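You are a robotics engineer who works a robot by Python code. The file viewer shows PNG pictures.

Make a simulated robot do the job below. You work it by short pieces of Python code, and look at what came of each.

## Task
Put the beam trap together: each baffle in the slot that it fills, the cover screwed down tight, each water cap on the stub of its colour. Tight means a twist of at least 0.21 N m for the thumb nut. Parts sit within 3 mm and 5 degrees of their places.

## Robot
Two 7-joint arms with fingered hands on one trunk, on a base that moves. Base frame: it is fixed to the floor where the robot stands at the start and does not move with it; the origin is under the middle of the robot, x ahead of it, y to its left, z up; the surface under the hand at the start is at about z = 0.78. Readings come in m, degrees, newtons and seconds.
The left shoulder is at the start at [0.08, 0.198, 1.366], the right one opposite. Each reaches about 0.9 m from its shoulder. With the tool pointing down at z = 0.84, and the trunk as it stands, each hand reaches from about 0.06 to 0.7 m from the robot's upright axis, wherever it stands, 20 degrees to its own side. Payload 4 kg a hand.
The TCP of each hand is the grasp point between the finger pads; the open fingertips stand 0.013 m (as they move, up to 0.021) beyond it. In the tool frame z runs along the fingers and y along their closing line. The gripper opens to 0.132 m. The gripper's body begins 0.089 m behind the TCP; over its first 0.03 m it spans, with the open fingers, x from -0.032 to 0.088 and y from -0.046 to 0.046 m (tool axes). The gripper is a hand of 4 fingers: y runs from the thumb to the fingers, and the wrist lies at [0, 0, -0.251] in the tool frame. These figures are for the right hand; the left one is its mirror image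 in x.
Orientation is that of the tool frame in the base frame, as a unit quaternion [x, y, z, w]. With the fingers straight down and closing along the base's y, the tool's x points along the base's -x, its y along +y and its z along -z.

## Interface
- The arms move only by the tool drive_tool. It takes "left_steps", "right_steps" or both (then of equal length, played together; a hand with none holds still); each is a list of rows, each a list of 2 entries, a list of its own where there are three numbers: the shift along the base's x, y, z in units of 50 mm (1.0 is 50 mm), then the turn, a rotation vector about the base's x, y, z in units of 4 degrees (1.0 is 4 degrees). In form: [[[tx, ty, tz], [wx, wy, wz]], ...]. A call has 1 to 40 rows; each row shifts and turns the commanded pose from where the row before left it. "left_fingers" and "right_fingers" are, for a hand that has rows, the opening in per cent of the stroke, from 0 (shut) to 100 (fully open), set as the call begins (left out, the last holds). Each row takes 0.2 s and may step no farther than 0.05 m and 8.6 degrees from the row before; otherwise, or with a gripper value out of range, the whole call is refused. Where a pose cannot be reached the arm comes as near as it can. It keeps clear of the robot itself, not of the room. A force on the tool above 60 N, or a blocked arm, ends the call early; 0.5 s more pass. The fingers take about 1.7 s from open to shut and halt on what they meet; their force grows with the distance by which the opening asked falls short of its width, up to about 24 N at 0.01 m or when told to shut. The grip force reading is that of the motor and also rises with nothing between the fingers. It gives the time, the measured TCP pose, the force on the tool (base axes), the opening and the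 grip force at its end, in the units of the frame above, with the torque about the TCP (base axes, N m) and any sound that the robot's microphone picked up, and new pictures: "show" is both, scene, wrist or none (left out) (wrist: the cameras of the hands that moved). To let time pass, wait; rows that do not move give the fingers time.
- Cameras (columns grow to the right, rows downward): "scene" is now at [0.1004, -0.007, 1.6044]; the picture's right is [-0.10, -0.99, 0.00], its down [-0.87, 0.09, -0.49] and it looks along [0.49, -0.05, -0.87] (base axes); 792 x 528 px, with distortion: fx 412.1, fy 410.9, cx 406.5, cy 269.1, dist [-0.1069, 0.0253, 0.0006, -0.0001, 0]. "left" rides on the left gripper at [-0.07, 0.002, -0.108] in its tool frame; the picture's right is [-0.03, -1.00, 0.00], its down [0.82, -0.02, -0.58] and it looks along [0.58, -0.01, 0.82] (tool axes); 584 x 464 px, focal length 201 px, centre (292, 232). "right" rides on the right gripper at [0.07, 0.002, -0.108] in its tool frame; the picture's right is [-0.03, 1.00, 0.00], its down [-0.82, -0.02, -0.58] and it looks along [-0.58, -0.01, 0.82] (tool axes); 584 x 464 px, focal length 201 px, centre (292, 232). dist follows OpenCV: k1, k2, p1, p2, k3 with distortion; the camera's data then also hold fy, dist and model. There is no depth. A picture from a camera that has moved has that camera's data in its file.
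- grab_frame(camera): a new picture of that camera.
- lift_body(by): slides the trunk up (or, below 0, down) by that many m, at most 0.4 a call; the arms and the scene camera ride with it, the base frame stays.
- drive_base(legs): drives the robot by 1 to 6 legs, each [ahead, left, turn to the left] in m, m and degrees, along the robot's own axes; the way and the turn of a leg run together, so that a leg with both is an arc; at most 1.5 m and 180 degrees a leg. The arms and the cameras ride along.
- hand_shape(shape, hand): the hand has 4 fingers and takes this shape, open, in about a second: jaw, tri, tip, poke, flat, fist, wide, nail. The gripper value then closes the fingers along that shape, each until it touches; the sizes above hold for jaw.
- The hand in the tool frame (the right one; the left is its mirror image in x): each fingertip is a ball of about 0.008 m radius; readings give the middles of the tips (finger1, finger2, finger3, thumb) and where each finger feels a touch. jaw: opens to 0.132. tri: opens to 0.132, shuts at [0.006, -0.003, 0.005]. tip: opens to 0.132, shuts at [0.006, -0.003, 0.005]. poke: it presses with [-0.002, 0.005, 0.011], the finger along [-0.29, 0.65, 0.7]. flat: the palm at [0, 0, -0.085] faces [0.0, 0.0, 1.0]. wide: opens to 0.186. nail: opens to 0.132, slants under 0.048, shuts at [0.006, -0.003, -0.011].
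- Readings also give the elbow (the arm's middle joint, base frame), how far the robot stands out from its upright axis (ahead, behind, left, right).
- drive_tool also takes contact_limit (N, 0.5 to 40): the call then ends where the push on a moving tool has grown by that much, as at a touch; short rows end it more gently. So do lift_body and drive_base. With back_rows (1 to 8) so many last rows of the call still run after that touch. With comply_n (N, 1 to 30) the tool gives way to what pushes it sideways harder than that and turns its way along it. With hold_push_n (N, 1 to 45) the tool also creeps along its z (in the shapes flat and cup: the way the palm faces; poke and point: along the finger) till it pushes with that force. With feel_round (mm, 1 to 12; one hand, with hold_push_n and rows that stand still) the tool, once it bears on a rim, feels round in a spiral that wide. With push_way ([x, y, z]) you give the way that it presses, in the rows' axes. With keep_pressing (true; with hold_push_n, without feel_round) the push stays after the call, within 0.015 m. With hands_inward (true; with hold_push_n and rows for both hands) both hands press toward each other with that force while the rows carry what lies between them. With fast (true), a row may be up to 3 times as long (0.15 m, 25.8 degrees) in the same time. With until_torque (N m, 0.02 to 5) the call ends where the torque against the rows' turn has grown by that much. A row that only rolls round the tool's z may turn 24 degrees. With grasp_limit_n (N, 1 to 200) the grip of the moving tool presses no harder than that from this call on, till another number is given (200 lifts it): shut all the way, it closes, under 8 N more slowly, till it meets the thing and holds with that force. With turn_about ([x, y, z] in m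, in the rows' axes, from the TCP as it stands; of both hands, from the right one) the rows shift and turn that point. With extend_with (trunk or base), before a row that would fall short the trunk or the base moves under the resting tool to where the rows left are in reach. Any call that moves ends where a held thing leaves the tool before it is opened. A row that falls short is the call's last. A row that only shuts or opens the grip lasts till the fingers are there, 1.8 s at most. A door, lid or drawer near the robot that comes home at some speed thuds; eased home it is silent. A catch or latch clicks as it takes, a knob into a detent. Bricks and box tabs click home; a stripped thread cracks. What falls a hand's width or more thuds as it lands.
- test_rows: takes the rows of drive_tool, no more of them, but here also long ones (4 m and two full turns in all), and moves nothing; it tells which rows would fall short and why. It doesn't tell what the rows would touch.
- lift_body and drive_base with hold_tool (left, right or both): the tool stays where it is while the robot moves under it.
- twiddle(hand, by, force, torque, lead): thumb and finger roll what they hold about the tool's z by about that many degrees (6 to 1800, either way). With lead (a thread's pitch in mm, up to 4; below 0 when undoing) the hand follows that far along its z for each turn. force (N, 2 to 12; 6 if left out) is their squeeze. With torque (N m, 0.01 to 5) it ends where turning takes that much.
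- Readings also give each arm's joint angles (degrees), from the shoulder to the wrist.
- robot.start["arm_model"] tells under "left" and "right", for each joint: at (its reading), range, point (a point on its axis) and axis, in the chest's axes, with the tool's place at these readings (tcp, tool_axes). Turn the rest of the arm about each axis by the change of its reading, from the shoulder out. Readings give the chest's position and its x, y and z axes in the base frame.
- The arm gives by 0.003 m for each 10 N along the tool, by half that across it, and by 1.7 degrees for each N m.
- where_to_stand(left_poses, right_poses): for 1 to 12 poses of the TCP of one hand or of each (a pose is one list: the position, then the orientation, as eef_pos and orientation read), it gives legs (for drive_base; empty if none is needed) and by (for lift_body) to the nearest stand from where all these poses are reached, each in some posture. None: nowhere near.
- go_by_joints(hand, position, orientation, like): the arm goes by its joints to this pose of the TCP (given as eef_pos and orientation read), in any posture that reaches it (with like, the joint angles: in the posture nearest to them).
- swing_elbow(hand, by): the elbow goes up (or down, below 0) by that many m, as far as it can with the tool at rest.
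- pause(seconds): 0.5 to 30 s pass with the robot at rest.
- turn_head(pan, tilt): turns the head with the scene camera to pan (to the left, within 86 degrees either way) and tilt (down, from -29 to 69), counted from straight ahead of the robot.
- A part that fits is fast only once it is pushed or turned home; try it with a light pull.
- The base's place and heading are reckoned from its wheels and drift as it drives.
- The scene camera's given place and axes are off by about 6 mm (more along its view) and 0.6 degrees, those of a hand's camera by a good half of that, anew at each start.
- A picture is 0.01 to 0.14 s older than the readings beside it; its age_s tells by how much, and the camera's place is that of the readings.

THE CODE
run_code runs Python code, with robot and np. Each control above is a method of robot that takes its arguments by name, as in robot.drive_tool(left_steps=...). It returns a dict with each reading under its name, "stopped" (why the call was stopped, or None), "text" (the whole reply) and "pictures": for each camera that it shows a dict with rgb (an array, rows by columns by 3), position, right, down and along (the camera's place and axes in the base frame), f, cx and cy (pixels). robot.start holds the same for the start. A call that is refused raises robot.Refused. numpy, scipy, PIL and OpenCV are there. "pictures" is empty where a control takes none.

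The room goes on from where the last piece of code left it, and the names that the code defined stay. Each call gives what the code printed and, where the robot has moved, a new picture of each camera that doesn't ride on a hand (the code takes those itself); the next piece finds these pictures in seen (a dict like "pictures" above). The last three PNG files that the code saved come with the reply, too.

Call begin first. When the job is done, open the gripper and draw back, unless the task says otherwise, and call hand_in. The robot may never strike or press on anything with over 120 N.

Request:
begin()

```text
The code runs in /workdir/runs/start0.
t: 0.0
left_eef_pos: [0.3941, 0.2337, 1.0036]
left_orientation: [0.0, 1.0, 0.0, 0.0]
left_wrist_force: [-0.5, -0.4, -0.8]
left_moment: [-0.02, 0.04, 0.04]
left_finger_gap: 0.1321
left_gripper_force: 0.1
left_shape: jaw
left_fingertips: [[-0.0184, 0.0745, 0.0042], [0.0174, 0.0735, 0.0049], [0.0179, -0.0734, 0.0051], [-0.0178, -0.0737, 0.0046]]
left_joint angles: [6.7, -44.3, 89.0, 71.7, 111.4, 157.8, -165.4]
left_elbow: [0.1068, 0.201, 1.1535]
right_eef_pos: [0.3691, -0.123, 1.0029]
right_orientation: [0.0, 1.0, 0.001, -0.001]
right_wrist_force: [-0.3, 0.9, -0.3]
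right_moment: [0.01, -0.01, -0.01]
right_finger_gap: 0.1321
right_gripper_force: 0.0
right_shape: jaw
right_fingertips: [[0.0181, 0.0737, 0.005], [-0.0183, 0.0733, 0.0052], [-0.0179, -0.0743, 0.0054], [0.0175, -0.074, 0.0042]]
right_joint angles: [-14.7, -48.8, 88.7, 77.0, 110.1, 159.3, 34.8]
right_elbow: [0.0861, -0.198, 1.1511]
trunk travel left (down, up): [-0.775, 0.065]
robot x, y, heading: [-0.0007, 0.0023, 0.2]
stands out: [0.489, 0.275, 0.318, 0.296]
chest position: [0.0011, 0.0007, 1.3653]
chest axes: [[1.0, 0.0, -0.001], [0.0, 1.0, -0.0002], [0.001, 0.0002, 1.0]]
head pan, tilt: [-6.0, 60.4]
at 0 s; pictures: scene
```

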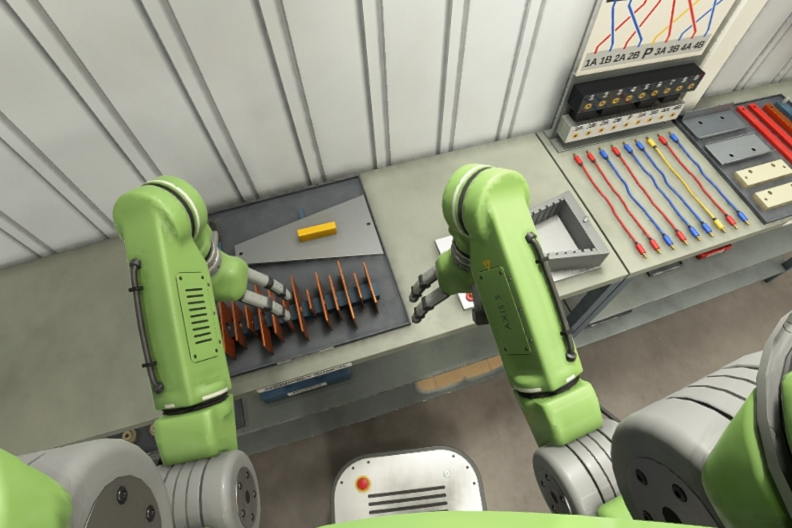

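```python
from PIL import Image
import json
print(robot.start.keys())
print(robot.start['arm_model'])
print([m for m in dir(robot) if not m.startswith('_')])
def save(p,name,scale=1):
    im=Image.fromarray(np.asarray(p['rgb']).astype(np.uint8))
    if scale!=1: im=im.resize((int(im.width*scale),int(im.height*scale)),Image.LANCZOS)
    im.save(name)
for c in ['left','right','scene']:
    r=robot.grab_frame(camera=c)
    p=r['pictures'][c]
    print({k:v for k,v in p.items() if k!='rgb'})
    save(p,c+'.png',2)
```

```text
dict_keys(['stopped', 'text', 't', 'left_eef_pos', 'left_orientation', 'left_wrist_force', 'left_moment', 'left_finger_gap', 'left_gripper_force', 'left_shape', 'left_fingertips', 'left_joint angles', 'left_elbow', 'right_eef_pos', 'right_orientation', 'right_wrist_force', 'right_moment', 'right_finger_gap', 'right_gripper_force', 'right_shape', 'right_fingertips', 'right_joint angles', 'right_elbow', 'trunk travel left (down, up)', 'robot x, y, heading', 'stands out', 'chest position', 'chest axes', 'head pan, tilt', 'pictures', 'arm_model'])
{'left': {'at': [6.75, -44.35, 89.03, 71.71, 111.38, 157.84, -165.36], 'range': [[-107.0, 107.0], [-66.0, 124.0], [-26.0, 95.0], [2.0, 147.0], [-164.0, 164.0], [-164.0, 164.0], [-172.0, 172.0]], 'point': [[0.0785, 0.1973, 0.1003], [0.0786, 0.1973, 0.0002], [-0.0379, 0.1835, -0.12], [0.1049, 0.2004, -0.2139], [0.2077, 0.2126, -0.2027], [0.3922, 0.2344, -0.1103], [0.3922, 0.2344, -0.1803]], 'axis': [[-0.001, -0.0002, 1.0], [0.1175, -0.9931, 0.0], [0.1175, -0.9931, 0.0], [0.1175, -0.9931, 0.0], [-0.8891, -0.1051, -0.4454], [-0.8384, 0.2187, 0.4992], [-0.0012, -0.0001, 1.0]], 'slides': [False, False, False, False, False, False, False], 'tcp': [0.3925, 0.2344, -0.3616], 'tool_axes': [[-1.0, -0.0001, -0.0012], [-0.0001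, 1.0, 0.0001], [0.0012, 0.0001, -1.0]]}, 'right': {'at': [-14.67, -48.84, 88.73, 76.95, 110.09, 159.29, 34.76], 'range': [[-107.0, 107.0], [-66.0, 124.0], [-26.0, 95.0], [2.0, 147.0], [-164.0, 164.0], [-164.0, 164.0], [-172.0, 172.0]], 'point': [[0.0785, -0.1978, 0.1002], [0.0786, -0.1977, 0.0002], [-0.0436, -0.2297, -0.1105], [0.0874, -0.1954, -0.2161], [0.1874, -0.1693, -0.204], [0.3664, -0.1224, -0.1101], [0.3665, -0.1224, -0.1801]], 'axis': [[0.001, 0.0002, -1.0], [0.2533, -0.9674, 0.0001], [0.2533, -0.9674, 0.0001], [0.2533, -0.9674, 0.0001], [0.8627, 0.2259, 0.4525], [0.7122, 0.4938, -0.4989], [0.0014, 0.0005, -1.0]], 'slides': [False, False, False, False, False, False, False], 'tcp': [0.3668, -0.1223, -0.3615], 'tool_axes': [[-1.0, 0.0002, -0.0014], [0.0002, 1.0, 0.0005], [0.0014, 0.0005, -1.0]]}}
['Refused', 'start']
{'position': array([0.4646, 0.2345, 1.1121]), 'right': array([ 2.400e-02, -9.997e-01,  5.000e-04]), 'down': array([-0.8155, -0.0193,  0.5784]), 'along': array([-0.5783, -0.0142, -0.8157]), 'f': 200.6, 'cx': 292.0, 'cy': 232.0, 'age_s': 0.046}
{'position': array([ 0.2975, -0.1207,  1.113 ]), 'right': array([ 2.460e-02,  9.997e-01, -8.000e-04]), 'down': array([ 0.8161, -0.0196,  0.5776]), 'along': array([ 0.5774, -0.0149, -0.8163]), 'f': 200.6, 'cx': 292.0, 'cy': 232.0, 'age_s': 0.033}
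{'position': array([ 0.1004, -0.007 ,  1.6044]), 'right': array([-1.049e-01, -9.945e-01,  3.000e-04]), 'down': array([-0.8653,  0.0912, -0.4929]), 'along': array([ 0.4901, -0.0519, -0.8701]), 'f': 412.1, 'cx': 406.5, 'cy': 269.1, 'fy': 410.9, 'dist': array([-1.069e-01,  2.530e-02,  6.000e-04, -1.000e-04,  0.000e+00]), 'model': 'radial', 'age_s': 0.047}
at 0 s; pictures: left.png, right.png, scene.png
```

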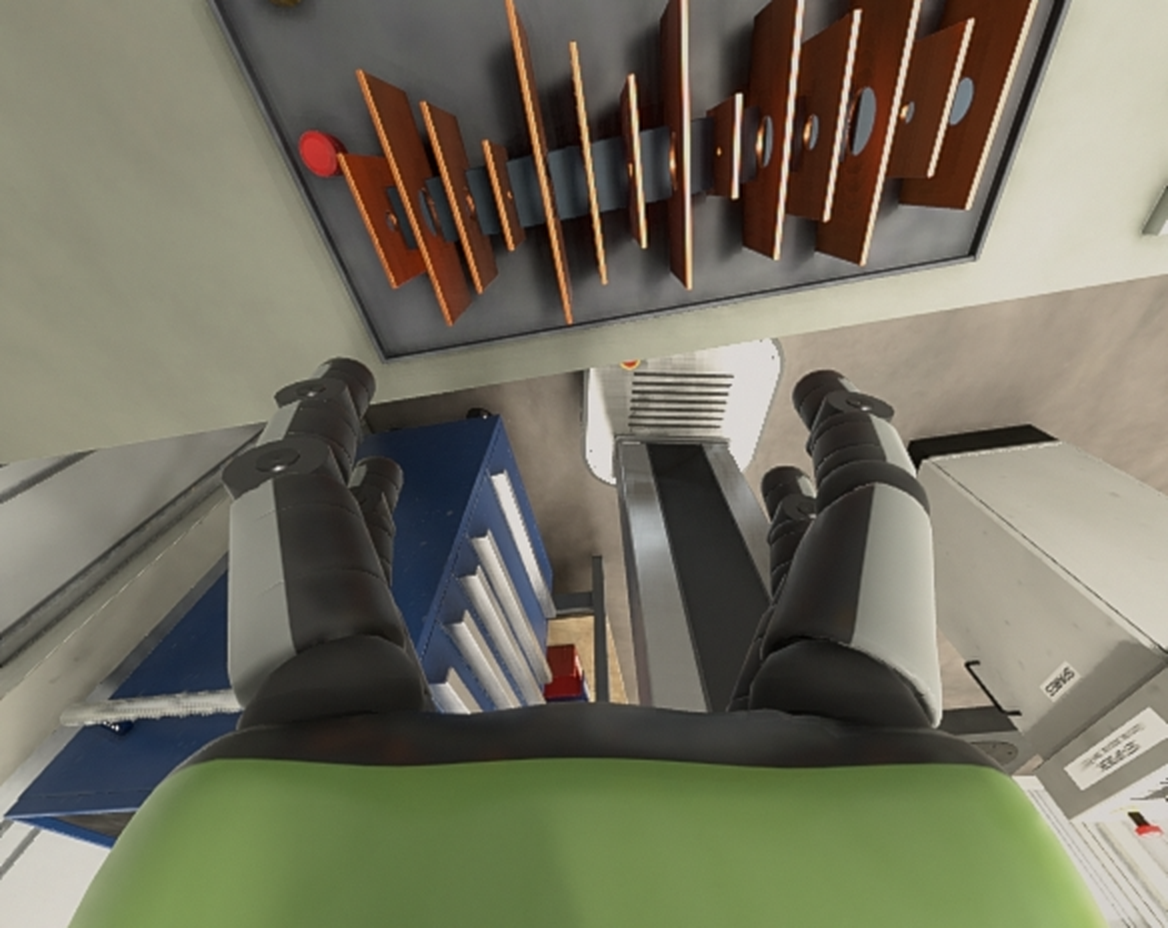

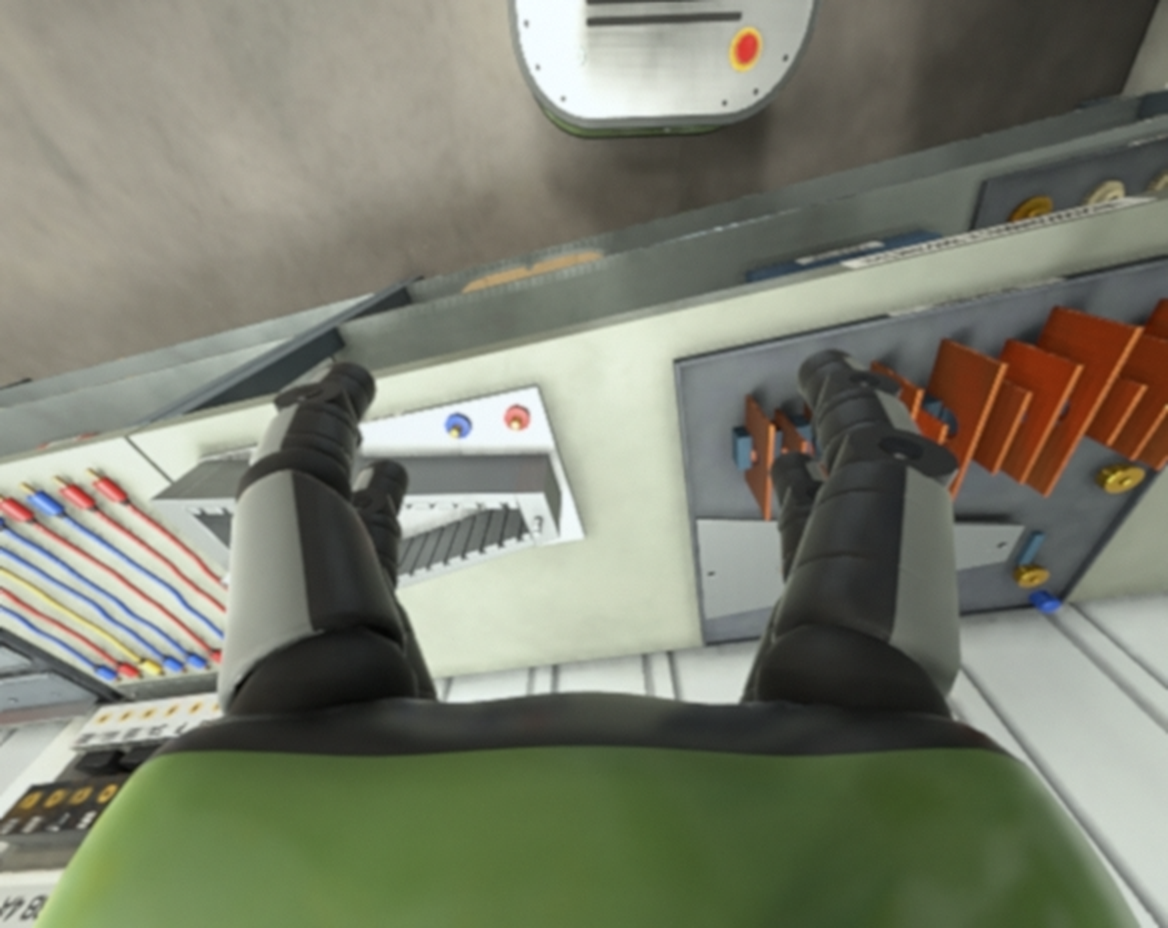

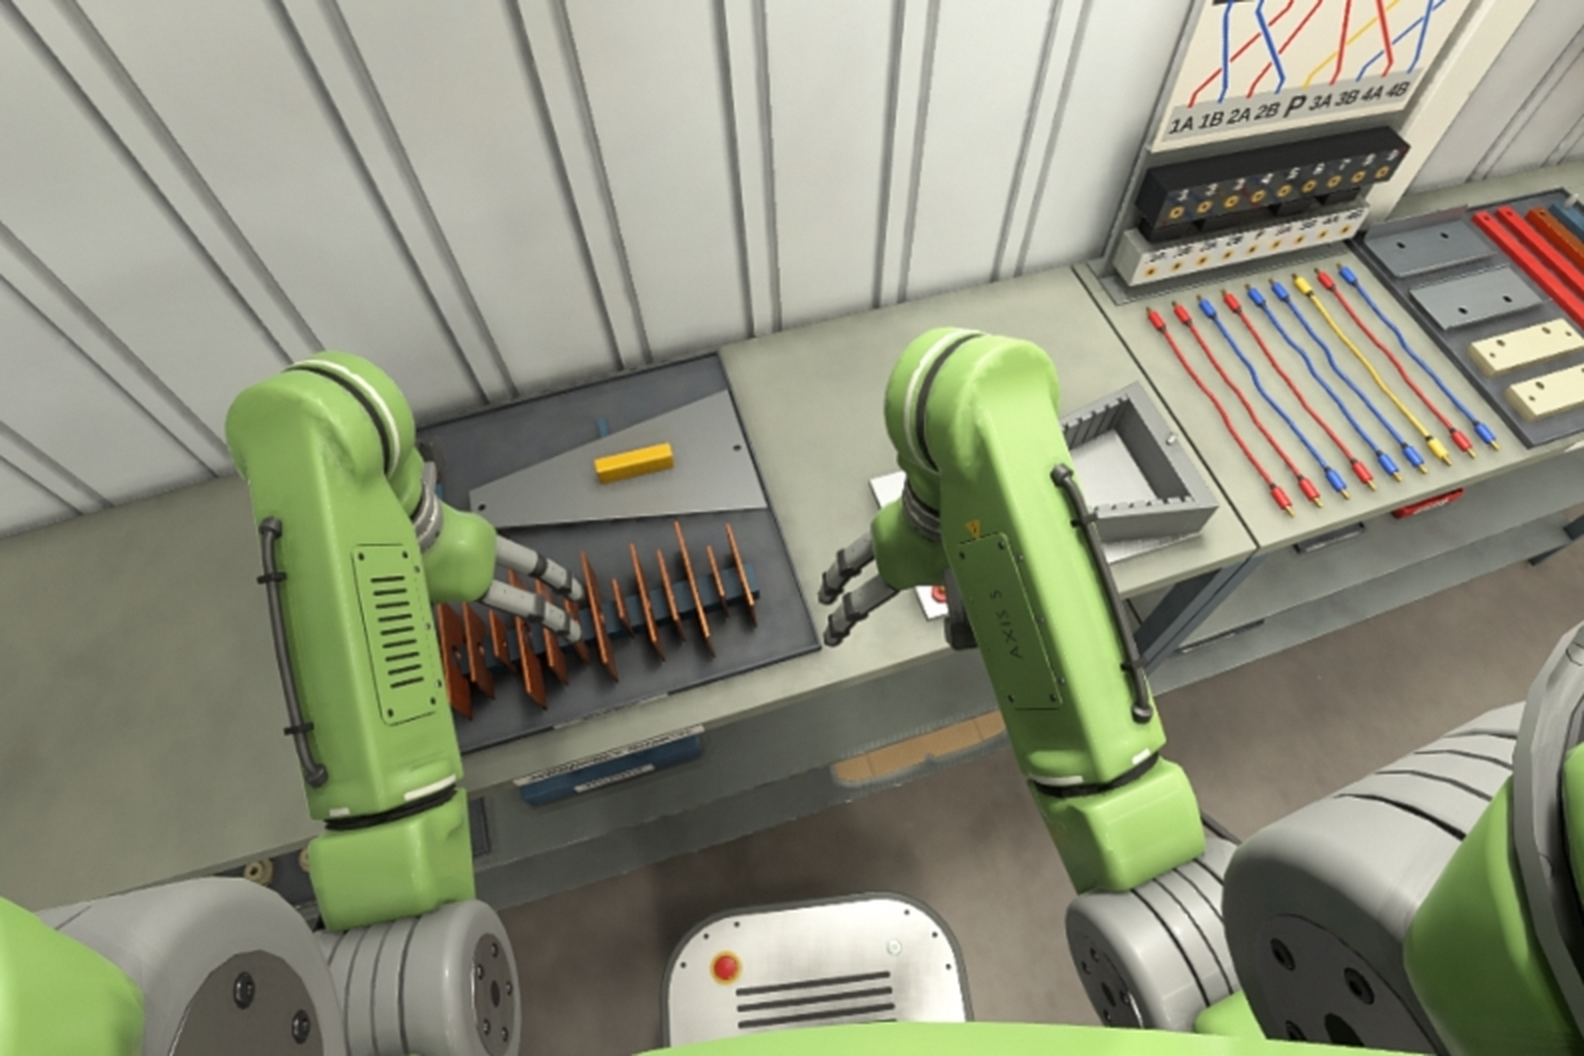

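```python
import time, cv2, pickle
from scipy.spatial.transform import Rotation as Rot
np.set_printoptions(precision=4,suppress=True,linewidth=160)
last=dict(robot.start)
def upd(r):
    last.update({k:v for k,v in r.items() if k not in('pictures',)})
    return r
def pos(h): return np.array(last[h+'_eef_pos'],float)
def rot(h): return Rot.from_quat(last[h+'_orientation'])
cmd={h:(pos(h),rot(h)) for h in ('left','right')}
def mkrows(p0,R0,p1,R1,step=0.04,astep=7.0,n=None):
    d=np.array(p1)-p0
    rv=(R1*R0.inv()).as_rotvec(degrees=True)
    if n is None: n=max(1,int(np.ceil(max(np.linalg.norm(d)/step,np.linalg.norm(rv)/astep))))
    return [[list(map(float,d/n/0.05)),list(map(float,rv/n/4))] for _ in range(n)]
def brief(r,h):
    print(h,'t',r.get('t'),'pos',r[h+'_eef_pos'],'q',r[h+'_orientation'],'F',r[h+'_wrist_force'],'M',r[h+'_moment'],'gap',r[h+'_finger_gap'],'gf',r[h+'_gripper_force'],'stop',r['stopped'])
rows=mkrows(pos('left'),rot('left'),[0.25,0.50,1.05],rot('left'),n=8)
rows2=mkrows(pos('right'),rot('right'),[0.20,-0.48,1.05],rot('right'),n=10)
print(robot.test_rows(left_steps=rows)['text'])
print(robot.test_rows(right_steps=rows2)['text'])
```

```text
left hand would fall short: row 1, 2, 3, 4, 5, 6, 7, 8 (row 1: the arm would meet the robot's body; short by 0.039 m and 0.0 degrees; the last pose is in reach with the trunk moved by 0.05 m; with extend_with the robot looks for a place from which the rows are in reach)
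left fingertips at the last pose, as now bent (base frame): [[0.268, 0.575, 1.045], [0.232, 0.575, 1.045], [0.232, 0.427, 1.045], [0.268, 0.427, 1.045]]
right hand would fall short: row 3, 4, 5, 6, 7, 8, 9, 10 (row 3: the arm would meet the robot's body; short by 0.01 m and 0.0 degrees; the last pose is in reach with the trunk moved by 0.05 m; with extend_with the robot looks for a place from which the rows are in reach)
right fingertips at the last pose, as now bent (base frame): [[0.181, -0.405, 1.046], [0.217, -0.405, 1.046], [0.217, -0.553, 1.046], [0.181, -0.553, 1.046]]
at 0 s; pictures: scene
```

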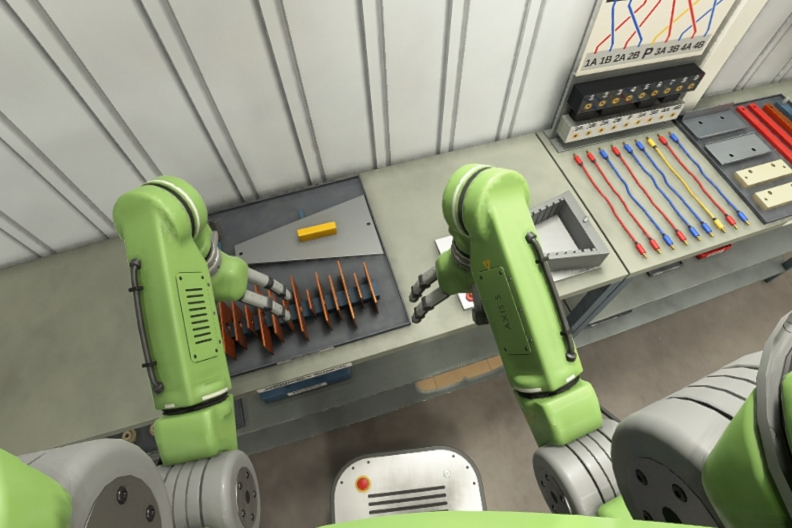

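```python
for tgt in ([0.28,0.55,1.0],[0.30,0.52,0.98],[0.2,0.58,1.0]):
    rows=mkrows(pos('left'),rot('left'),tgt,rot('left'),n=10)
    print(tgt,robot.test_rows(left_steps=rows)['text'])
for tgt in ([0.28,-0.55,1.0],[0.30,-0.52,0.98],[0.2,-0.58,1.0]):
    rows=mkrows(pos('right'),rot('right'),tgt,rot('right'),n=12)
    print(tgt,robot.test_rows(right_steps=rows)['text'])
```

```text
[0.28, 0.55, 1.0] left hand would fall short: row 1, 2, 3, 4, 5, 6, 7, 8, 9, 10 (row 1: the arm would meet the robot's body; short by 0.034 m and 0.0 degrees; another posture of the arm reaches the last pose; with extend_with the robot looks for a place from which the rows are in reach)
left fingertips at the last pose, as now bent (base frame): [[0.298, 0.625, 0.994], [0.262, 0.625, 0.994], [0.262, 0.477, 0.994], [0.298, 0.477, 0.994]]
[0.3, 0.52, 0.98] left hand would fall short: row 1, 2, 3, 4, 5, 6, 7, 8, 9, 10 (row 1: the arm would meet the robot's body; short by 0.03 m and 0.0 degrees; another posture of the arm reaches the last pose; with extend_with the robot looks for a place from which the rows are in reach)
left fingertips at the last pose, as now bent (base frame): [[0.318, 0.595, 0.974], [0.282, 0.595, 0.974], [0.282, 0.447, 0.974], [0.318, 0.447, 0.974]]
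[0.2, 0.58, 1.0] left hand would fall short: row 1, 2, 3, 4, 5, 6, 7, 8, 9, 10 (row 1: the arm would meet the robot's body; short by 0.04 m and 0.0 degrees; another posture of the arm reaches the last pose; with extend_with the robot looks for a place from which the rows are in reach)
left fingertips at the last pose, as now bent (base frame): [[0.218, 0.655, 0.994], [0.182, 0.655, 0.994], [0.182, 0.507, 0.994], [0.218, 0.507, 0.994]]
[0.28, -0.55, 1.0] right hand would fall short: row 3, 4, 5, 6, 7, 8, 9, 10, 11, 12 (row 3: the arm would meet the robot's body; short by 0.005 m and 0.0 degrees; another posture of the arm reaches the last pose; with extend_with the robot looks for a place from which the rows are in reach)
right fingertips at the last pose, as now bent (base frame): [[0.261, -0.475, 0.996], [0.297, -0.475, 0.996], [0.297, -0.623, 0.996], [0.261, -0.623, 0.996]]
[0.3, -0.52, 0.98] right hand would fall short: row 4, 5, 6, 7, 8, 9, 10, 11, 12 (row 4: the arm would meet the robot's body; short by 0.03 m and 0.0 degrees; another posture of the arm reaches the last pose; with extend_with the robot looks for a place from which the rows are in reach)
right fingertips at the last pose, as now bent (base frame): [[0.28, -0.445, 0.976], [0.316, -0.445, 0.976], [0.316, -0.593, 0.976], [0.28, -0.593, 0.976]]
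[0.2, -0.58, 1.0] right hand would fall short: row 3, 4, 5, 6, 7, 8, 9, 10, 11, 12 (row 3: the arm would meet the robot's body; short by 0.016 m and 0.0 degrees; another posture of the arm reaches the last pose; with extend_with the robot looks for a place from which the rows are in reach)
right fingertips at the last pose, as now bent (base frame): [[0.181, -0.505, 0.996], [0.217, -0.505, 0.996], [0.217, -0.653, 0.996], [0.181, -0.653, 0.996]]
at 0 s; pictures: scene
```

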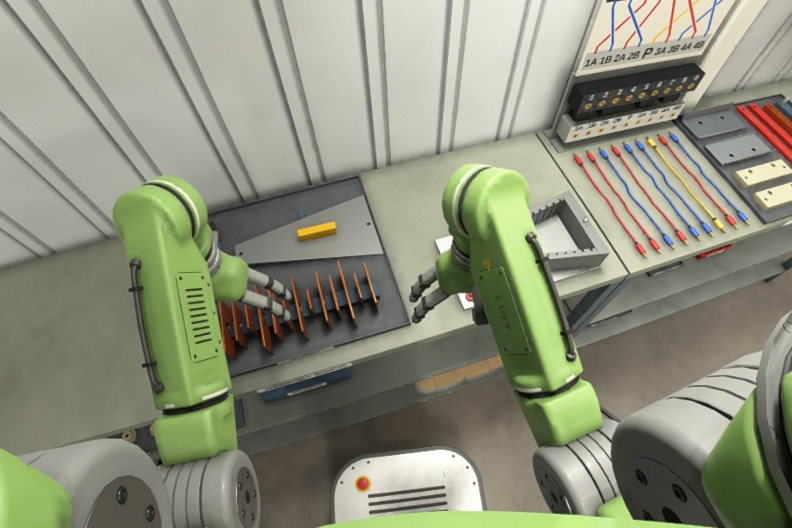

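```python
AM=robot.start['arm_model']
def fk(h,q,chest=None,allpts=False):
    m=AM[h]
    T=np.eye(4); pts=[]
    for i in range(7):
        a=np.array(m['axis'][i]);a=a/np.linalg.norm(a);p=np.array(m['point'][i])
        pts.append((T@np.r_[p,1])[:3])
        R=Rot.from_rotvec(a*np.radians(q[i]-m['at'][i])).as_matrix()
        Ti=np.eye(4);Ti[:3,:3]=R;Ti[:3,3]=p-R@p
        T=T@Ti
    tcp=(T@np.r_[m['tcp'],1])[:3]
    Rt=T[:3,:3]@np.array(m['tool_axes']).T
    c=np.array(last['chest position']) if chest is None else chest
    if allpts: return tcp+c,Rt,np.array(pts)+c
    return tcp+c,Rt
print(fk('left',last['left_joint angles'],allpts=True))
print(fk('right',last['right_joint angles'],allpts=True))
def tst(h,wps,n=None):
    p,R=pos(h),rot(h);rows=[]
    for w in wps:
        if len(w)==2: p1,R1=np.array(w[0]),w[1]
        else: p1,R1=np.array(w),R
        rows+=mkrows(p,R,p1,R1,step=0.05,astep=8);p,R=p1,R1
    return robot.test_rows(**{h+'_steps':rows[:40]})['text'].split('\n')[0]
print(tst('left',[[0.5,0.25,1.0],[0.45,0.55,1.0]]))
print(tst('left',[[0.5,0.25,0.96],[0.35,0.62,0.96]]))
print(tst('right',[[0.5,-0.15,1.0],[0.45,-0.55,1.0]]))
print(tst('right',[[0.5,-0.15,0.96],[0.3,-0.62,0.96]]))
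```

```text
(array([0.3938, 0.2349, 1.0037]), array([[-1.    ,  0.002 ,  0.0016],
       [ 0.002 ,  1.    ,  0.0004],
       [-0.0016,  0.0004, -1.    ]]), array([[ 0.0796,  0.198 ,  1.4656],
       [ 0.0797,  0.198 ,  1.3655],
       [-0.0367,  0.1843,  1.2452],
       [ 0.1061,  0.2011,  1.1513],
       [ 0.2089,  0.2132,  1.1626],
       [ 0.3935,  0.2348,  1.255 ],
       [ 0.3935,  0.2349,  1.185 ]]))
(array([ 0.3681, -0.1213,  1.004 ]), array([[-1.    ,  0.0004,  0.0023],
       [ 0.0004,  1.    ,  0.001 ],
       [-0.0023,  0.001 , -1.    ]]), array([[ 0.0796, -0.1971,  1.4655],
       [ 0.0797, -0.197 ,  1.3655],
       [-0.0424, -0.229 ,  1.2547],
       [ 0.0886, -0.1947,  1.1491],
       [ 0.1886, -0.1685,  1.1613],
       [ 0.3674, -0.1216,  1.2554],
       [ 0.3676, -0.1215,  1.1854]]))
left hand would fall short: row 10 (row 10: joint 4, 7 at its end (1 is at the shoulder); short by 0.012 m and 0.0 degrees; another posture of the arm reaches the last pose; with extend_with the robot looks for a place from which the rows are in reach)
left hand would fall short: row 9, 10, 11 (row 9: joint 3, 7 at its end (1 is at the shoulder); short by 0.038 m and 0.0 degrees; another posture of the arm reaches the last pose; with extend_with the robot looks for a place from which the rows are in reach)
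every row is in reach
every row is in reach
at 0 s; pictures: scene
```

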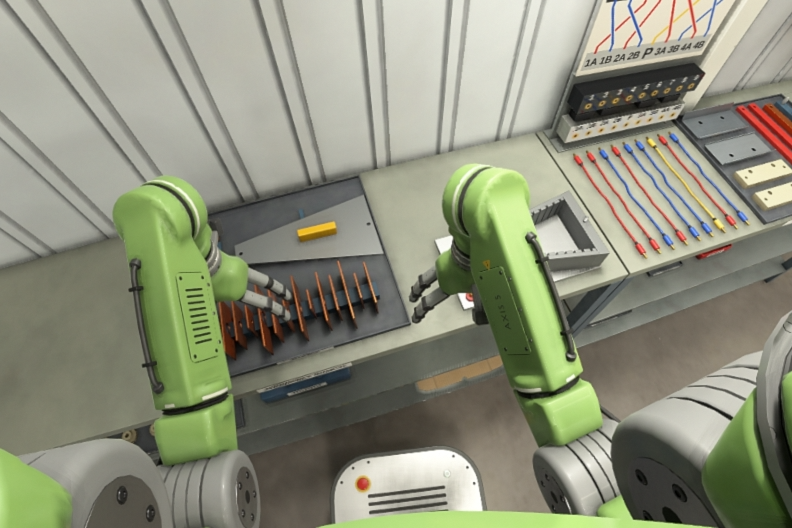

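```python
def ray(p,uv):
    uv=np.atleast_2d(np.array(uv,float))
    K=np.array([[p['f'],0,p['cx']],[0,p.get('fy',p['f']),p['cy']],[0,0,1]])
    d=np.array(p.get('dist',np.zeros(5)),float)
    n=cv2.undistortPointsIter(uv.reshape(-1,1,2),K,d,None,None,(cv2.TERM_CRITERIA_COUNT|cv2.TERM_CRITERIA_EPS,50,1e-10)).reshape(-1,2)
    v=n[:,:1]*np.array(p['right'])+n[:,1:]*np.array(p['down'])+np.array(p['along'])
    return v
def onz(p,uv,z):
    v=ray(p,uv);o=np.array(p['position'])
    t=(z-o[2])/v[:,2]
    return o+v*t[:,None]
def proj(p,X):
    X=np.atleast_2d(np.array(X,float))-np.array(p['position'])
    c=np.stack([X@np.array(p['right']),X@np.array(p['down']),X@np.array(p['along'])],1)
    x=c[:,0]/c[:,2];y=c[:,1]/c[:,2]
    if 'dist' in p:
        k1,k2,p1,p2,k3=p['dist'];r2=x*x+y*y;s=1+k1*r2+k2*r2**2+k3*r2**3
        x,y=x*s+2*p1*x*y+p2*(r2+2*x*x),y*s+p1*(r2+2*y*y)+2*p2*x*y
    return np.stack([p['f']*x+p['cx'],p.get('fy',p['f'])*y+p['cy']],1)
S0=robot.grab_frame(camera='scene')['pictures']['scene']
for n,uv in dict(wall1=(0,268),wall2=(360,171),wall3=(537,132),edge1=(60,445),edge2=(400,345),edge3=(628,275),trayc1=(360,176),trayc2=(410,324),trapc=(435,240),trapc2=(463,309),trapc3=(600,267)).items():
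    print(n,onz(S0,uv,0.78))
```

```text
wall1 [[0.6766 0.967  0.78  ]]
wall2 [[0.8795 0.036  0.78  ]]
wall3 [[ 0.9837 -0.4833  0.78  ]]
edge1 [[0.2371 0.6699 0.78  ]]
edge2 [[ 0.3846 -0.0235  0.78  ]]
edge3 [[ 0.4945 -0.5728  0.78  ]]
trayc1 [[0.8616 0.0368 0.78  ]]
trayc2 [[ 0.4293 -0.0494  0.78  ]]
trapc [[ 0.6376 -0.1326  0.78  ]]
trapc2 [[ 0.4519 -0.1684  0.78  ]]
trapc3 [[ 0.5227 -0.5114  0.78  ]]
at 0 s; pictures: none, as the robot has not moved
```

```python
def Rz(d): return Rot.from_euler('z',d,degrees=True)
Rdown=Rot.from_quat([0,1,0,0])
def sync(h): cmd[h]=(pos(h),rot(h))
def go(h,p=None,R=None,step=0.04,astep=7.0,n=None,quiet=False,extra=0,**kw):
    p0,R0=cmd[h]
    p=p0 if p is None else np.array(p,float)
    R=R0 if R is None else R
    rows=mkrows(p0,R0,p,R,step,astep,n)+[[[0,0,0],[0,0,0]]]*extra
    if 'fingers' in kw: kw[h+'_fingers']=kw.pop('fingers')
    while rows:
        r=upd(robot.drive_tool(**{h+'_steps':rows[:40]},**kw)); rows=rows[40:]
        if r['stopped']: break
    if r['stopped'] or np.linalg.norm(pos(h)-p)>0.006: 
        print('!!',r['text'][:600] if not r['stopped'] else r['stopped']); sync(h)
    else: cmd[h]=(p,R)
    if not quiet: brief(r,h)
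    return r
print(tst('left',[[0.5,0.25,1.0],([0.38,0.58,1.0],Rz(30)*Rdown)]))
print(tst('left',[[0.5,0.25,1.0],([0.38,0.58,1.0],Rz(-30)*Rdown)]))
print(tst('right',[[0.5,-0.15,1.0],[0.3,-0.62,1.0]]))
```

```text
every row is in reach
left hand would fall short: row 6, 7, 8, 9, 10, 11 (row 6: joint 3, 7 at its end (1 is at the shoulder); short by 0.018 m and 2.0 degrees; another posture of the arm reaches the last pose; with extend_with the robot looks for a place from which the rows are in reach)
every row is in reach
at 0 s; pictures: scene
```

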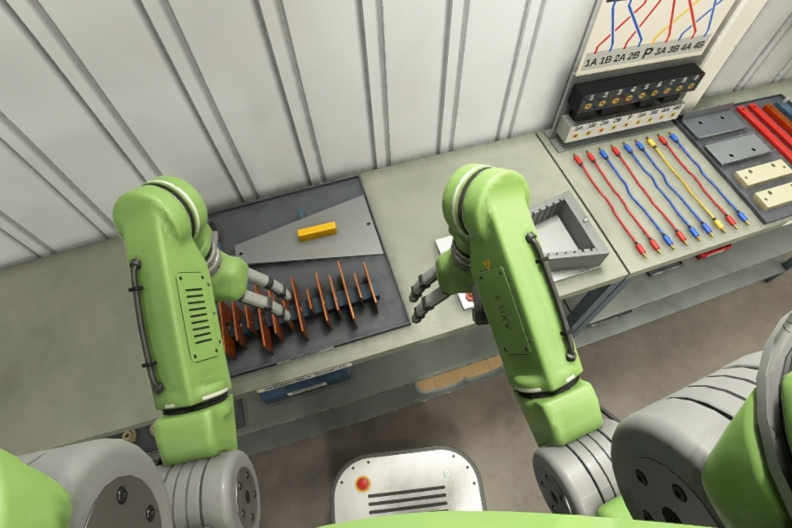

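```python
PICS={}
def grab(c,name=None,scale=2):
    p=robot.grab_frame(camera=c)['pictures'][c]
    if name: PICS[name]=p; 
    return p
go('left',[0.5,0.25,1.0]); grab('left','L1')
go('left',[0.38,0.58,1.0],Rz(30)*Rdown)
go('right',[0.5,-0.15,1.0]); grab('right','R1')
go('right',[0.3,-0.62,1.0])
grab('scene','S1')
save(PICS['L1'],'a.png',2);save(PICS['R1'],'b.png',2);save(PICS['S1'],'c.png',2)
print(last['text'])
```

```text
left t 1.2 pos [0.4994, 0.2503, 0.9984] q [0.0, 1.0, 0.0, -0.002] F [0.1, 0.4, 0.0] M [0.02, 0.0, 0.01] gap 0.1321 gf 0.0 stop None
left t 4.0 pos [0.3827, 0.5802, 0.9977] q [-0.257, 0.966, 0.0, 0.0] F [0.1, -0.4, 0.2] M [-0.03, 0.03, 0.02] gap 0.1321 gf 0.1 stop None
right t 5.9 pos [0.5004, -0.1494, 0.9995] q [0.0, 1.0, 0.001, -0.002] F [-1.1, 0.1, 0.0] M [-0.03, 0.0, -0.02] gap 0.1321 gf 0.1 stop None
right t 9.6 pos [0.2992, -0.6187, 1.0034] q [0.0, 1.0, 0.001, -0.002] F [0.3, -0.6, -0.1] M [-0.03, 0.02, -0.03] gap 0.1321 gf 0.0 stop None
t: 9.6
left_eef_pos: [0.3829, 0.5783, 0.999]
left_orientation: [-0.257, 0.966, 0.001, 0.001]
left_wrist_force: [-0.1, 0.3, 0.0]
left_moment: [0.02, 0.02, 0.01]
left_finger_gap: 0.1321
left_gripper_force: 0.1
left_shape: jaw
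left_fingertips: [[-0.0184, 0.0745, 0.0042], [0.0174, 0.0735, 0.0049], [0.0179, -0.0734, 0.0051], [-0.0178, -0.0737, 0.0046]]
left_joint angles: [51.7, 4.0, 70.3, 32.5, 129.1, 135.8, -162.8]
left_elbow: [0.1953, 0.3428, 1.1967]
right_eef_pos: [0.2992, -0.6187, 1.0034]
right_orientation: [0.0, 1.0, 0.001, -0.002]
right_wrist_force: [0.3, -0.6, -0.1]
right_moment: [-0.03, 0.02, -0.03]
right_finger_gap: 0.1321
right_gripper_force: 0.0
right_shape: jaw
right_fingertips: [[0.0181, 0.0737, 0.005], [-0.0183, 0.0733, 0.0052], [-0.0179, -0.0743, 0.0054], [0.0175, -0.074, 0.0042]]
right_joint angles: [62.6, 0.5, 72.9, 34.8, 127.0, 138.7, -25.6]
right_elbow: [0.16, -0.3495, 1.1959]
right joints allow a turn about the tool's z of: [210.0, -150.0]
trunk travel left (down, up): [-0.777, 0.063]
robot x, y, heading: [-0.0007, 0.0023, 0.2]
stands out: [0.469, 0.275, 0.664, 0.702]
chest position: [0.002, -0.0007, 1.3748]
chest axes: [[1.0, 0.0, -0.0015], [0.0, 1.0, 0.0004], [0.0015, -0.0004, 1.0]]
head pan, tilt: [-6.0, 60.4]
at 10 s; pictures: scene, a.png, b.png, c.png
```

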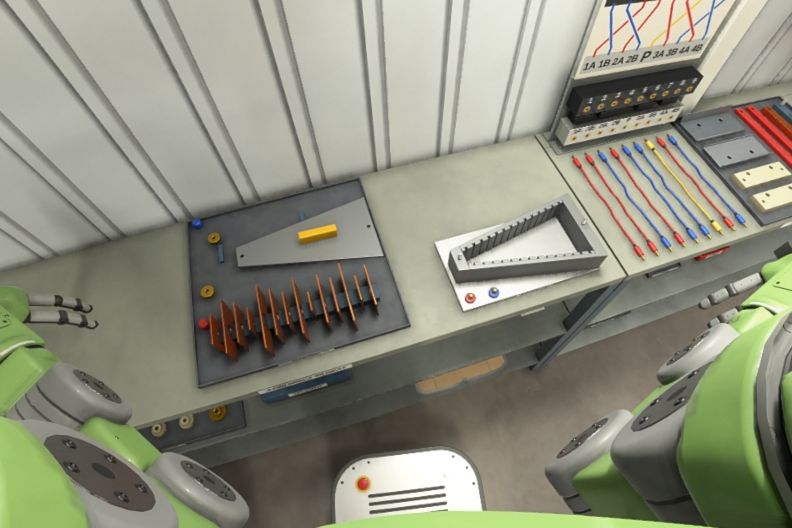

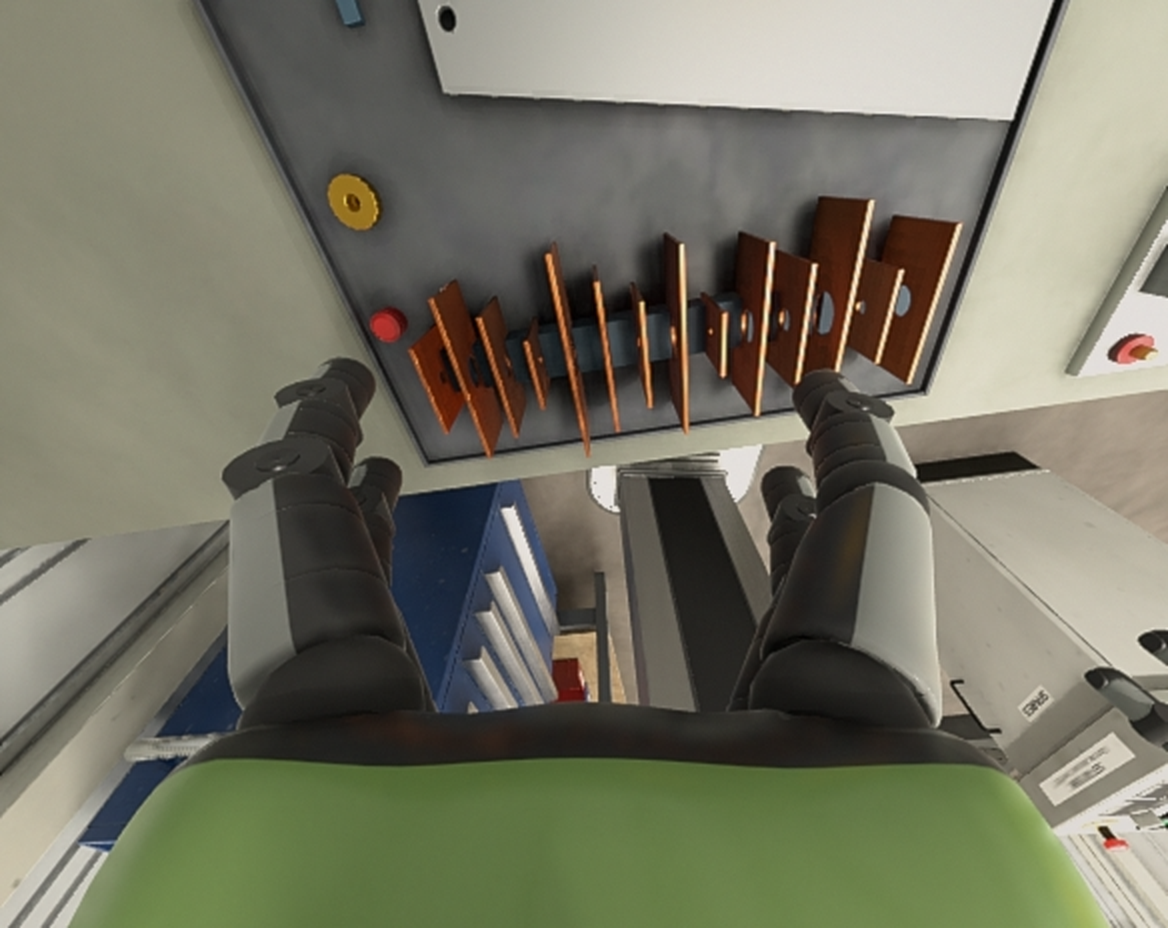

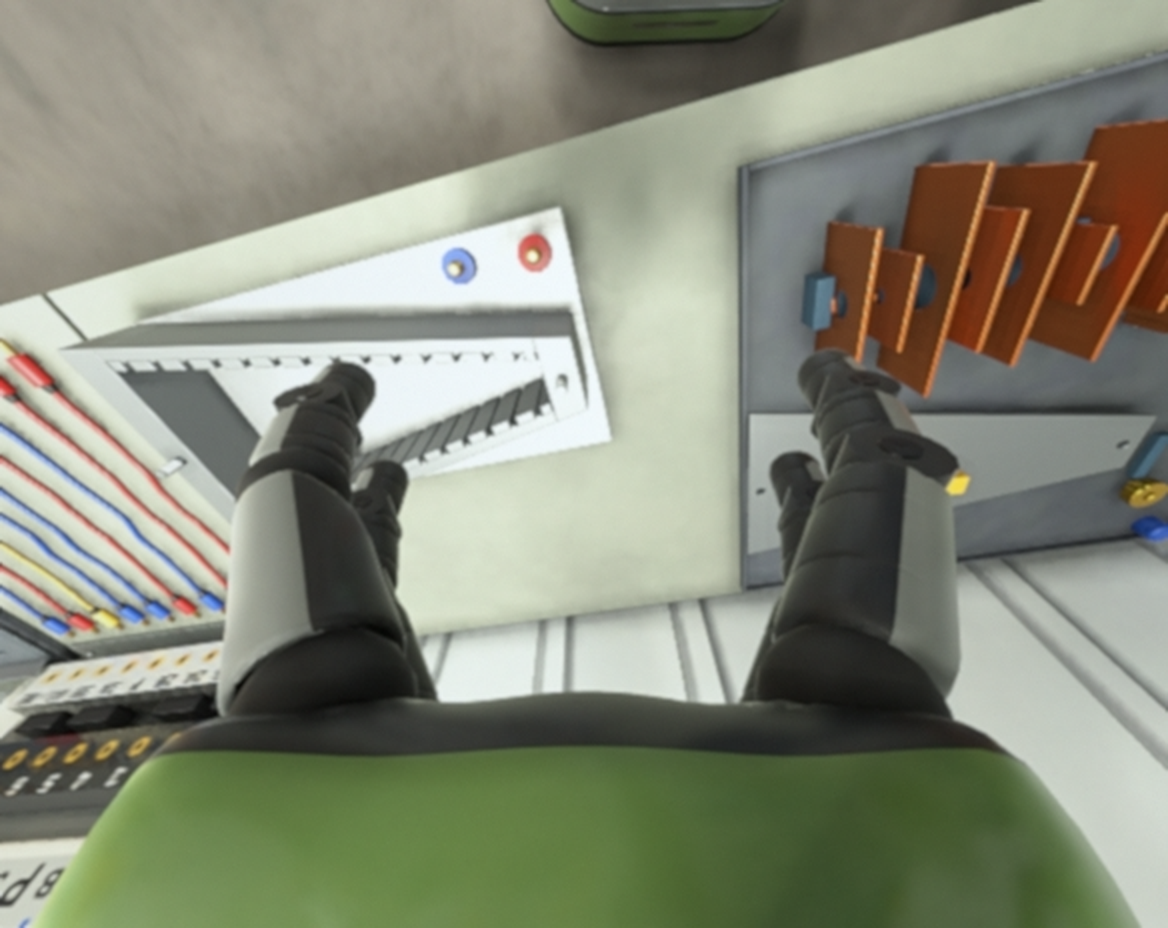

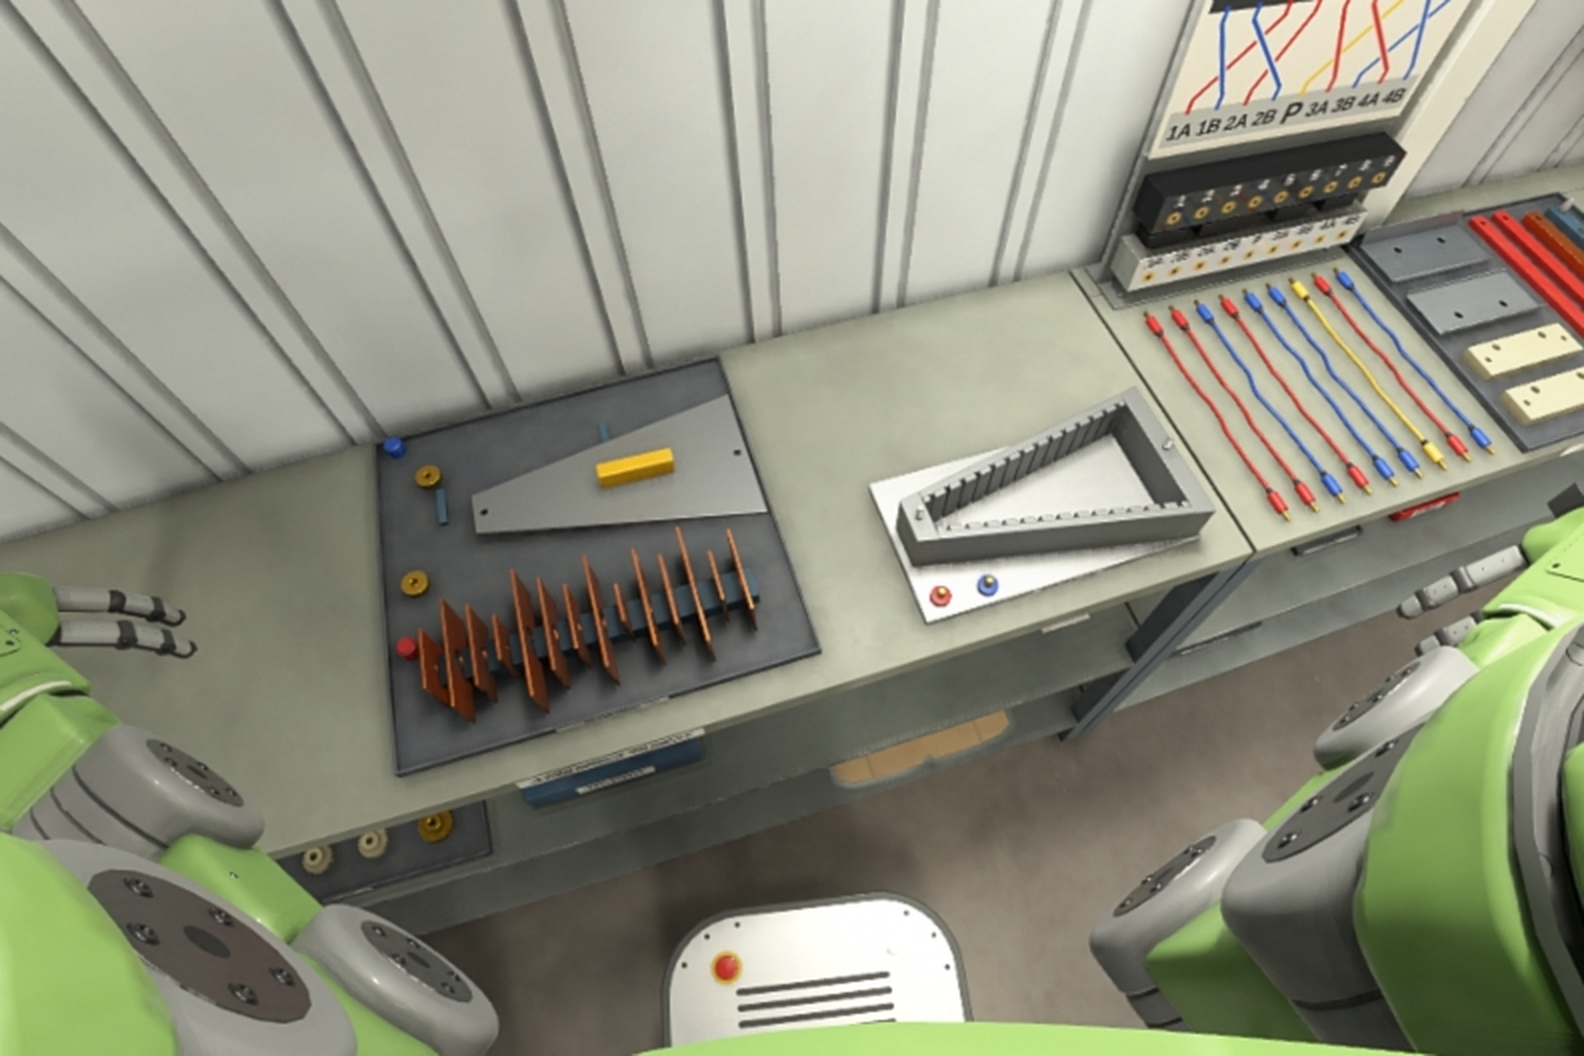

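```python
def crop(p,box,scale,name=None):
    im=Image.fromarray(np.asarray(p['rgb']).astype(np.uint8)).crop(box)
    im=im.resize((int(im.width*scale),int(im.height*scale)),Image.BICUBIC)
    if name: im.save(name)
    return im
S1=PICS['S1']
crop(S1,(420,180,630,320),6,'a.png');crop(S1,(180,170,420,395),5,'b.png')
def tri(obs):
    A=np.zeros((3,3));b=np.zeros(3)
    for p,uv in obs:
        v=ray(p,uv)[0];v/=np.linalg.norm(v);M=np.eye(3)-np.outer(v,v);A+=M;b+=M@np.array(p['position'])
    X=np.linalg.solve(A,b)
    return X,[np.round(proj(p,X)[0]-np.array(uv),1) for p,uv in obs]
L1,R1=PICS['L1'],PICS['R1']
print('traycorner',tri([(S1,(410,326)),(L1,(464,197)),(R1,(370,84))]))
print('plate corner',tri([(S1,(463,311)),(L1,(535,186)),(R1,(280,104))]))
print('nut',tri([(S1,(207,291.5)),(L1,(176.5,101))]))
print('stud1',tri([(S1,(460,256)),(R1,(281,192))]))
print('stud2',tri([(S1,(585,221)),(R1,(83,236))]))
print('baf14 top far',tri([(S1,(365,265)),(L1,(479,112))]))
print('baf14 top near',tri([(S1,(377,303)),(L1,(455,191)),(R1,(440,115))]))
print('bluecap',onz(S1,(197,223),0.80),'nut2',onz(S1,(214,238),0.795),'redcap',onz(S1,(203,324),0.80),'handle',onz(S1,(317,231),0.82))
```

```text
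traycorner (array([ 0.4246, -0.0502,  0.7903]), [array([0.4, 0.1]), array([-0.4,  0.2]), array([0.3, 0.6])])
plate corner (array([ 0.4456, -0.1675,  0.7857]), [array([-0.4,  1.5]), array([1.4, 0.3]), array([0. , 2.5])])
nut (array([0.5522, 0.4008, 0.7937]), [array([0., 0.]), array([-0.1,  0. ])])
stud1 (array([ 0.5264, -0.1648,  0.8901]), [array([0.7, 0.6]), array([1.1, 1.1])])
stud2 (array([ 0.6019, -0.4704,  0.8662]), [array([0.1, 1.2]), array([0.1, 1.8])])
baf14 top far (array([0.5541, 0.0355, 0.8418]), [array([-0.3,  0.5]), array([ 1.4, -0.9])])
baf14 top near (array([0.4579, 0.0168, 0.8451]), [array([-0.7,  1.3]), array([1.2, 0.5]), array([-1.4,  2.5])])
bluecap [[0.7466 0.4509 0.8   ]] nut2 [[0.6989 0.4028 0.795 ]] redcap [[0.4695 0.3966 0.8   ]] handle [[0.6728 0.1436 0.82  ]]
at 10 s; pictures: a.png, b.png
```

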